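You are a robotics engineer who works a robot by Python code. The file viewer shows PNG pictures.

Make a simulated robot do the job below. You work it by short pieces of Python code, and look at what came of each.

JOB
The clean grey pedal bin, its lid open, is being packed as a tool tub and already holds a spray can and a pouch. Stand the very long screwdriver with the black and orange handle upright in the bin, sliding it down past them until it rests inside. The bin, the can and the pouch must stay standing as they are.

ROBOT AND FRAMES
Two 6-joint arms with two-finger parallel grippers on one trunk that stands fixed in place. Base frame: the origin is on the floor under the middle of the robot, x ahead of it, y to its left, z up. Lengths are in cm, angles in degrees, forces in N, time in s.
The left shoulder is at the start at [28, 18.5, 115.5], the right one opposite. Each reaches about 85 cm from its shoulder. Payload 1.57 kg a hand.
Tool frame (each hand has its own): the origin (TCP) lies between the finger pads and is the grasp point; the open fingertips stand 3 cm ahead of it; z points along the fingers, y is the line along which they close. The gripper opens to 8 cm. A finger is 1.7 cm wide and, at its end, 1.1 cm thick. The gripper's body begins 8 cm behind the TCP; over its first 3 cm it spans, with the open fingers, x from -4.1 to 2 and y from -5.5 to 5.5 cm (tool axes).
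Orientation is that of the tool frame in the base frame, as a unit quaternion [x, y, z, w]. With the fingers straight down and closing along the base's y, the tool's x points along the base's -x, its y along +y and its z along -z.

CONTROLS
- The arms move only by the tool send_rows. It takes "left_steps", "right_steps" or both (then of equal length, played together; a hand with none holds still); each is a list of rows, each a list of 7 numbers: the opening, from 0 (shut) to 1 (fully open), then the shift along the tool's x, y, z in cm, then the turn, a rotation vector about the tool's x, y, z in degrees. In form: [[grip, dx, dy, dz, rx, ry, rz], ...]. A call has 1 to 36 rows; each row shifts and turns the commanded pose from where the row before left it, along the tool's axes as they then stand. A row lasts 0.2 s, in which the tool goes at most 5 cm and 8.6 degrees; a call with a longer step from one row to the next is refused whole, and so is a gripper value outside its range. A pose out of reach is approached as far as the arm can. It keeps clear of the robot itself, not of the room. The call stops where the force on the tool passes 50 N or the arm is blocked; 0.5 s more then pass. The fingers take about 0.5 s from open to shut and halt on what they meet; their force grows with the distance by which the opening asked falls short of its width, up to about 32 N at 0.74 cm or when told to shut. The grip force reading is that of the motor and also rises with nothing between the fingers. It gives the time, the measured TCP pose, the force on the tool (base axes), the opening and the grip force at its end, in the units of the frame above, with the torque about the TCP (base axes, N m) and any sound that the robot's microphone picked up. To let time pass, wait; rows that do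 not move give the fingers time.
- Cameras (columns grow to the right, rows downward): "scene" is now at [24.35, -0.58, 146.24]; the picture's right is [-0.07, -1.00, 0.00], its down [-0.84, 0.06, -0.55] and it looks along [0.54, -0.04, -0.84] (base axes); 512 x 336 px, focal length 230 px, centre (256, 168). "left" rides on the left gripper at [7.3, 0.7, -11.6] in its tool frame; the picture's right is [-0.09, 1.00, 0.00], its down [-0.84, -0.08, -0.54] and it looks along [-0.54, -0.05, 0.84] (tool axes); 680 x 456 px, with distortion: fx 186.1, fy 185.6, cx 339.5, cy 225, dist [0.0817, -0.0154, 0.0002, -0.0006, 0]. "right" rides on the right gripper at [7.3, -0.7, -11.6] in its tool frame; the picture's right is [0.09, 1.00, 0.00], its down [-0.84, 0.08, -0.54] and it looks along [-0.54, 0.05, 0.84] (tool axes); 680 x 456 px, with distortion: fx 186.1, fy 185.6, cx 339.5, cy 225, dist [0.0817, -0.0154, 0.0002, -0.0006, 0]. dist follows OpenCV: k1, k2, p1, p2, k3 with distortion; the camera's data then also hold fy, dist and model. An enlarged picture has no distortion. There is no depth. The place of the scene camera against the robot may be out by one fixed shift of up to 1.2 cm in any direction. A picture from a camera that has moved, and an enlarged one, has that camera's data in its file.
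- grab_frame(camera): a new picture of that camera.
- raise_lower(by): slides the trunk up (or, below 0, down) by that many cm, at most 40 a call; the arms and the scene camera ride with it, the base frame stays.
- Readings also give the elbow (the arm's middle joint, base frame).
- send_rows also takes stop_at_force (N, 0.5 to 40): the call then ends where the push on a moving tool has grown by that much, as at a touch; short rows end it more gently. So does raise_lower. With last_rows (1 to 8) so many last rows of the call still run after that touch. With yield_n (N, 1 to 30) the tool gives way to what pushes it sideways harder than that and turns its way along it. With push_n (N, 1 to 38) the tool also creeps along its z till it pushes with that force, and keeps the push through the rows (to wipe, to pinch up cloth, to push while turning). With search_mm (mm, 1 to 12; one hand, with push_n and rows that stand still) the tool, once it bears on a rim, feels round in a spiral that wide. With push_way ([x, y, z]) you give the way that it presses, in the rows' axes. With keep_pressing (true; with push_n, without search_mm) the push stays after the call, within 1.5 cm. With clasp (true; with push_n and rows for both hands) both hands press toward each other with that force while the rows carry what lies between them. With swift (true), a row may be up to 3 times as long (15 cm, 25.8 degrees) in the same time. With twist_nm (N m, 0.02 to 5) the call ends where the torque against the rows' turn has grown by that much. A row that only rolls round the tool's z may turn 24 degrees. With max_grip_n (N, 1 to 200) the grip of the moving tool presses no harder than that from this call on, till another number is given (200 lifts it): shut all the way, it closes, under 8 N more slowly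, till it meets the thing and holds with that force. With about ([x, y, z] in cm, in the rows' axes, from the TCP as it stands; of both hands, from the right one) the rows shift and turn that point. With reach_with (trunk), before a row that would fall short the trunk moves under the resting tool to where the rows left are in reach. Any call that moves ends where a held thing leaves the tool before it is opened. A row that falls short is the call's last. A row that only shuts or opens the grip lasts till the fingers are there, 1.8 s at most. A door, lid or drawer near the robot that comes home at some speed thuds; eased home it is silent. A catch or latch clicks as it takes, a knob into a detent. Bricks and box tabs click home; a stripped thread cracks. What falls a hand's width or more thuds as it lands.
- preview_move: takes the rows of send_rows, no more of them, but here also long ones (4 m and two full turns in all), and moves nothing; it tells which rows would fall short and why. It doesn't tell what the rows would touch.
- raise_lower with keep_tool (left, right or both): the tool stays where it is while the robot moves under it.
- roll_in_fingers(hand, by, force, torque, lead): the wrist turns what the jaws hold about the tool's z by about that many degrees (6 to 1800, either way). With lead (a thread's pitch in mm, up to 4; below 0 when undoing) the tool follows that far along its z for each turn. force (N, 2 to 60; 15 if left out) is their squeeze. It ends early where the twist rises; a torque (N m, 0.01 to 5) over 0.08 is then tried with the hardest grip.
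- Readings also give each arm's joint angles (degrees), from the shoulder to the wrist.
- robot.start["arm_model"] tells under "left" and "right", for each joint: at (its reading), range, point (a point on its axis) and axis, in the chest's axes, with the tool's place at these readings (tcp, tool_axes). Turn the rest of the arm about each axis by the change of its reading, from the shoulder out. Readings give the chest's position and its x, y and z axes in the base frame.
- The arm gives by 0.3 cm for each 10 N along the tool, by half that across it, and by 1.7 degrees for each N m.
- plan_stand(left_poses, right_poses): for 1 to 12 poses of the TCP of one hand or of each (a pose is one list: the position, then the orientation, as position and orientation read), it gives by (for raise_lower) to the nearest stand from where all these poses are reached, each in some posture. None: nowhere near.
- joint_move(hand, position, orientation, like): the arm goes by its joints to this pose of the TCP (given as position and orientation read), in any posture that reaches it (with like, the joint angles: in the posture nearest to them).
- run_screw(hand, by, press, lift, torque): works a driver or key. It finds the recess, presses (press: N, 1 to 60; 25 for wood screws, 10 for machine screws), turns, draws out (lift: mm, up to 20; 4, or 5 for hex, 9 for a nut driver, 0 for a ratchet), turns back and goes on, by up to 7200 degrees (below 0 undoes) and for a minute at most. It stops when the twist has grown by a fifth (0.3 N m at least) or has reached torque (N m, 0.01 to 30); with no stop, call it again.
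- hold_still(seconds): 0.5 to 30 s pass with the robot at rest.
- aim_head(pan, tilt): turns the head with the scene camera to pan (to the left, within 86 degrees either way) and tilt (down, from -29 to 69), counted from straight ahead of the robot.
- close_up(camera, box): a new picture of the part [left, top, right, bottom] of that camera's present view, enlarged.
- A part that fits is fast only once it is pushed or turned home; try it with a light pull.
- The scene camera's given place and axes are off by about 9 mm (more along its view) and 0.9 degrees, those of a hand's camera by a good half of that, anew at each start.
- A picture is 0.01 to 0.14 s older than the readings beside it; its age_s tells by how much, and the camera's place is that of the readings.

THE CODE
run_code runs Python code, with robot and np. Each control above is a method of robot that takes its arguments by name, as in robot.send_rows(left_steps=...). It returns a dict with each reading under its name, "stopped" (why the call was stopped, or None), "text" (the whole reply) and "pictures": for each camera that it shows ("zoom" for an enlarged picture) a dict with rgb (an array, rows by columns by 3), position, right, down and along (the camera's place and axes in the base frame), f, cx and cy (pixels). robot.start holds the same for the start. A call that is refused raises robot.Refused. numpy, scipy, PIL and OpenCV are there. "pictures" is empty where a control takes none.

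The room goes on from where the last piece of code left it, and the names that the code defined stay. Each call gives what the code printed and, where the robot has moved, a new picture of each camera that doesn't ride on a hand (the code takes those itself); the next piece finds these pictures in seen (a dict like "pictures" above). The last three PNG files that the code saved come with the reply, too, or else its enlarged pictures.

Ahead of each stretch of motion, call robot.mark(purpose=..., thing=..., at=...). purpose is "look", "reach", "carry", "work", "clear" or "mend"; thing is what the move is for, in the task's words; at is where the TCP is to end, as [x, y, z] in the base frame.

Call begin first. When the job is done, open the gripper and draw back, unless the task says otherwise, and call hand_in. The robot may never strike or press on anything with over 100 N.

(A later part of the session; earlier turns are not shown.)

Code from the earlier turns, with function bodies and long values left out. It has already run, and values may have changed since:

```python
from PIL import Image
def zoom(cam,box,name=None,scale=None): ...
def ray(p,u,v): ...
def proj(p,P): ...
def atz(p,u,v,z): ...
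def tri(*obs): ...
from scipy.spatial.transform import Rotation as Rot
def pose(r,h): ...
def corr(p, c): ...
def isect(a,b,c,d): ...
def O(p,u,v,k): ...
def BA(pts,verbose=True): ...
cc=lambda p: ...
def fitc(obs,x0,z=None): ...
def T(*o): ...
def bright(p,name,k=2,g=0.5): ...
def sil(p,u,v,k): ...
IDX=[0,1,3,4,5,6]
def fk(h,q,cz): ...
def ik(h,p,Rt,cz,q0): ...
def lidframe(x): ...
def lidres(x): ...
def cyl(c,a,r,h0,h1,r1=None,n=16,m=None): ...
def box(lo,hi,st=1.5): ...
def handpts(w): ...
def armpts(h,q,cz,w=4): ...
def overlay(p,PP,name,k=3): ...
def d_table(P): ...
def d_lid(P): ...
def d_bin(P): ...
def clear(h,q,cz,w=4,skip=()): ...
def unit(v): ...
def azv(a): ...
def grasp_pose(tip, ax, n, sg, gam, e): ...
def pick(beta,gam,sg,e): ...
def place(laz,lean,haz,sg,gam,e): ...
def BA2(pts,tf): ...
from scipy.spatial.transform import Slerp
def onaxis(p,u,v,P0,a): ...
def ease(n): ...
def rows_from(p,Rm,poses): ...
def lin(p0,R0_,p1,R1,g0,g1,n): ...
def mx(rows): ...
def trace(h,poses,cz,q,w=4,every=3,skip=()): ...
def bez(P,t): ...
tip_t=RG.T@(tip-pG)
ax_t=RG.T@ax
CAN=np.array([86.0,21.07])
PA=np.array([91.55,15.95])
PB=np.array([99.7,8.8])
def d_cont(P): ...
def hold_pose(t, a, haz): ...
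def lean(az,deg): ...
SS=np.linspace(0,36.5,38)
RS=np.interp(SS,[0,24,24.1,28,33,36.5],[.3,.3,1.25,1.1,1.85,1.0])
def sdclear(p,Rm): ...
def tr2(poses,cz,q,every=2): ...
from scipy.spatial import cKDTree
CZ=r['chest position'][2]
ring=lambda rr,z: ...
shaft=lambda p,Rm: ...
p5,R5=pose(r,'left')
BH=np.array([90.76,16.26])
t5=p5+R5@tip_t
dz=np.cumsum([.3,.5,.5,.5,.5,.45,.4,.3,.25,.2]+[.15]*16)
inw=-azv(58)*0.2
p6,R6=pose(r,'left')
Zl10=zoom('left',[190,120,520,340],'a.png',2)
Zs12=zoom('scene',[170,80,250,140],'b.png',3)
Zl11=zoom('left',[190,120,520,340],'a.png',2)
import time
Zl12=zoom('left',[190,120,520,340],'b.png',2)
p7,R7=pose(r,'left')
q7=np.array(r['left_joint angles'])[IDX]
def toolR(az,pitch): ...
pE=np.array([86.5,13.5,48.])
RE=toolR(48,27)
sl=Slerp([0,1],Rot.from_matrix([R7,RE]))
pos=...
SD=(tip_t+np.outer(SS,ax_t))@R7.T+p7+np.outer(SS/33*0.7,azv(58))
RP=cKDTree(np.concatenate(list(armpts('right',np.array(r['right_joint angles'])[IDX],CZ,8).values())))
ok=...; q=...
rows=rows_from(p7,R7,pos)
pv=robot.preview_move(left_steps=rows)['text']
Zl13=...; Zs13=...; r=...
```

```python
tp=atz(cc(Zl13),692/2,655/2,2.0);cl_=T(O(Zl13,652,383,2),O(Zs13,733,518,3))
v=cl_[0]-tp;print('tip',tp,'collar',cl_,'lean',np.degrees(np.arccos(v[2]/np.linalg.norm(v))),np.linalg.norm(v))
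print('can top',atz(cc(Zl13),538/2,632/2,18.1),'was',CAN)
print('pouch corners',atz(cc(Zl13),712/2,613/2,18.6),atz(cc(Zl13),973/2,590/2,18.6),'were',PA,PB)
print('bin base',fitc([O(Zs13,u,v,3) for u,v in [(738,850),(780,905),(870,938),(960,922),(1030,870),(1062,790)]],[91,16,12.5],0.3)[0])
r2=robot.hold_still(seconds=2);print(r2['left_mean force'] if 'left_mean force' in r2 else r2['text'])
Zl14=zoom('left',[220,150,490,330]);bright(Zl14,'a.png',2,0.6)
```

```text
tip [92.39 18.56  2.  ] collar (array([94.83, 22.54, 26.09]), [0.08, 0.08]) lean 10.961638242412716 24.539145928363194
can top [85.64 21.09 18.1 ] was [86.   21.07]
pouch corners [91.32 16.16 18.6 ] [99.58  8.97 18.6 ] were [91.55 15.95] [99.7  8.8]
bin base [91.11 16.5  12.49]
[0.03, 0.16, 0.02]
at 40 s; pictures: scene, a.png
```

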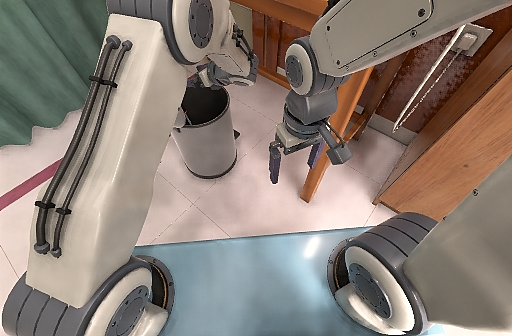

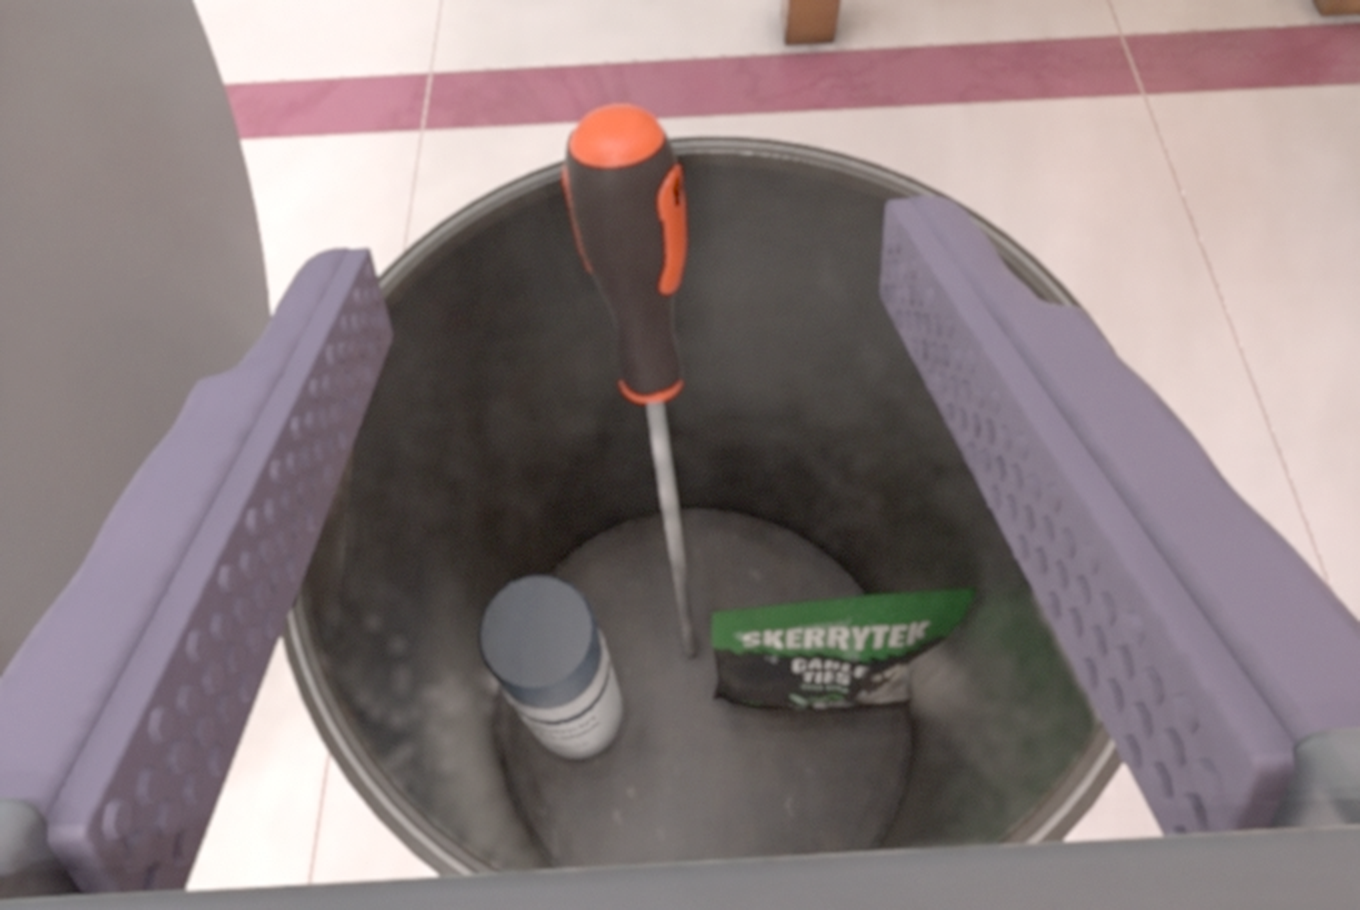

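Request:
hand_in()

```text
Handed in.
```

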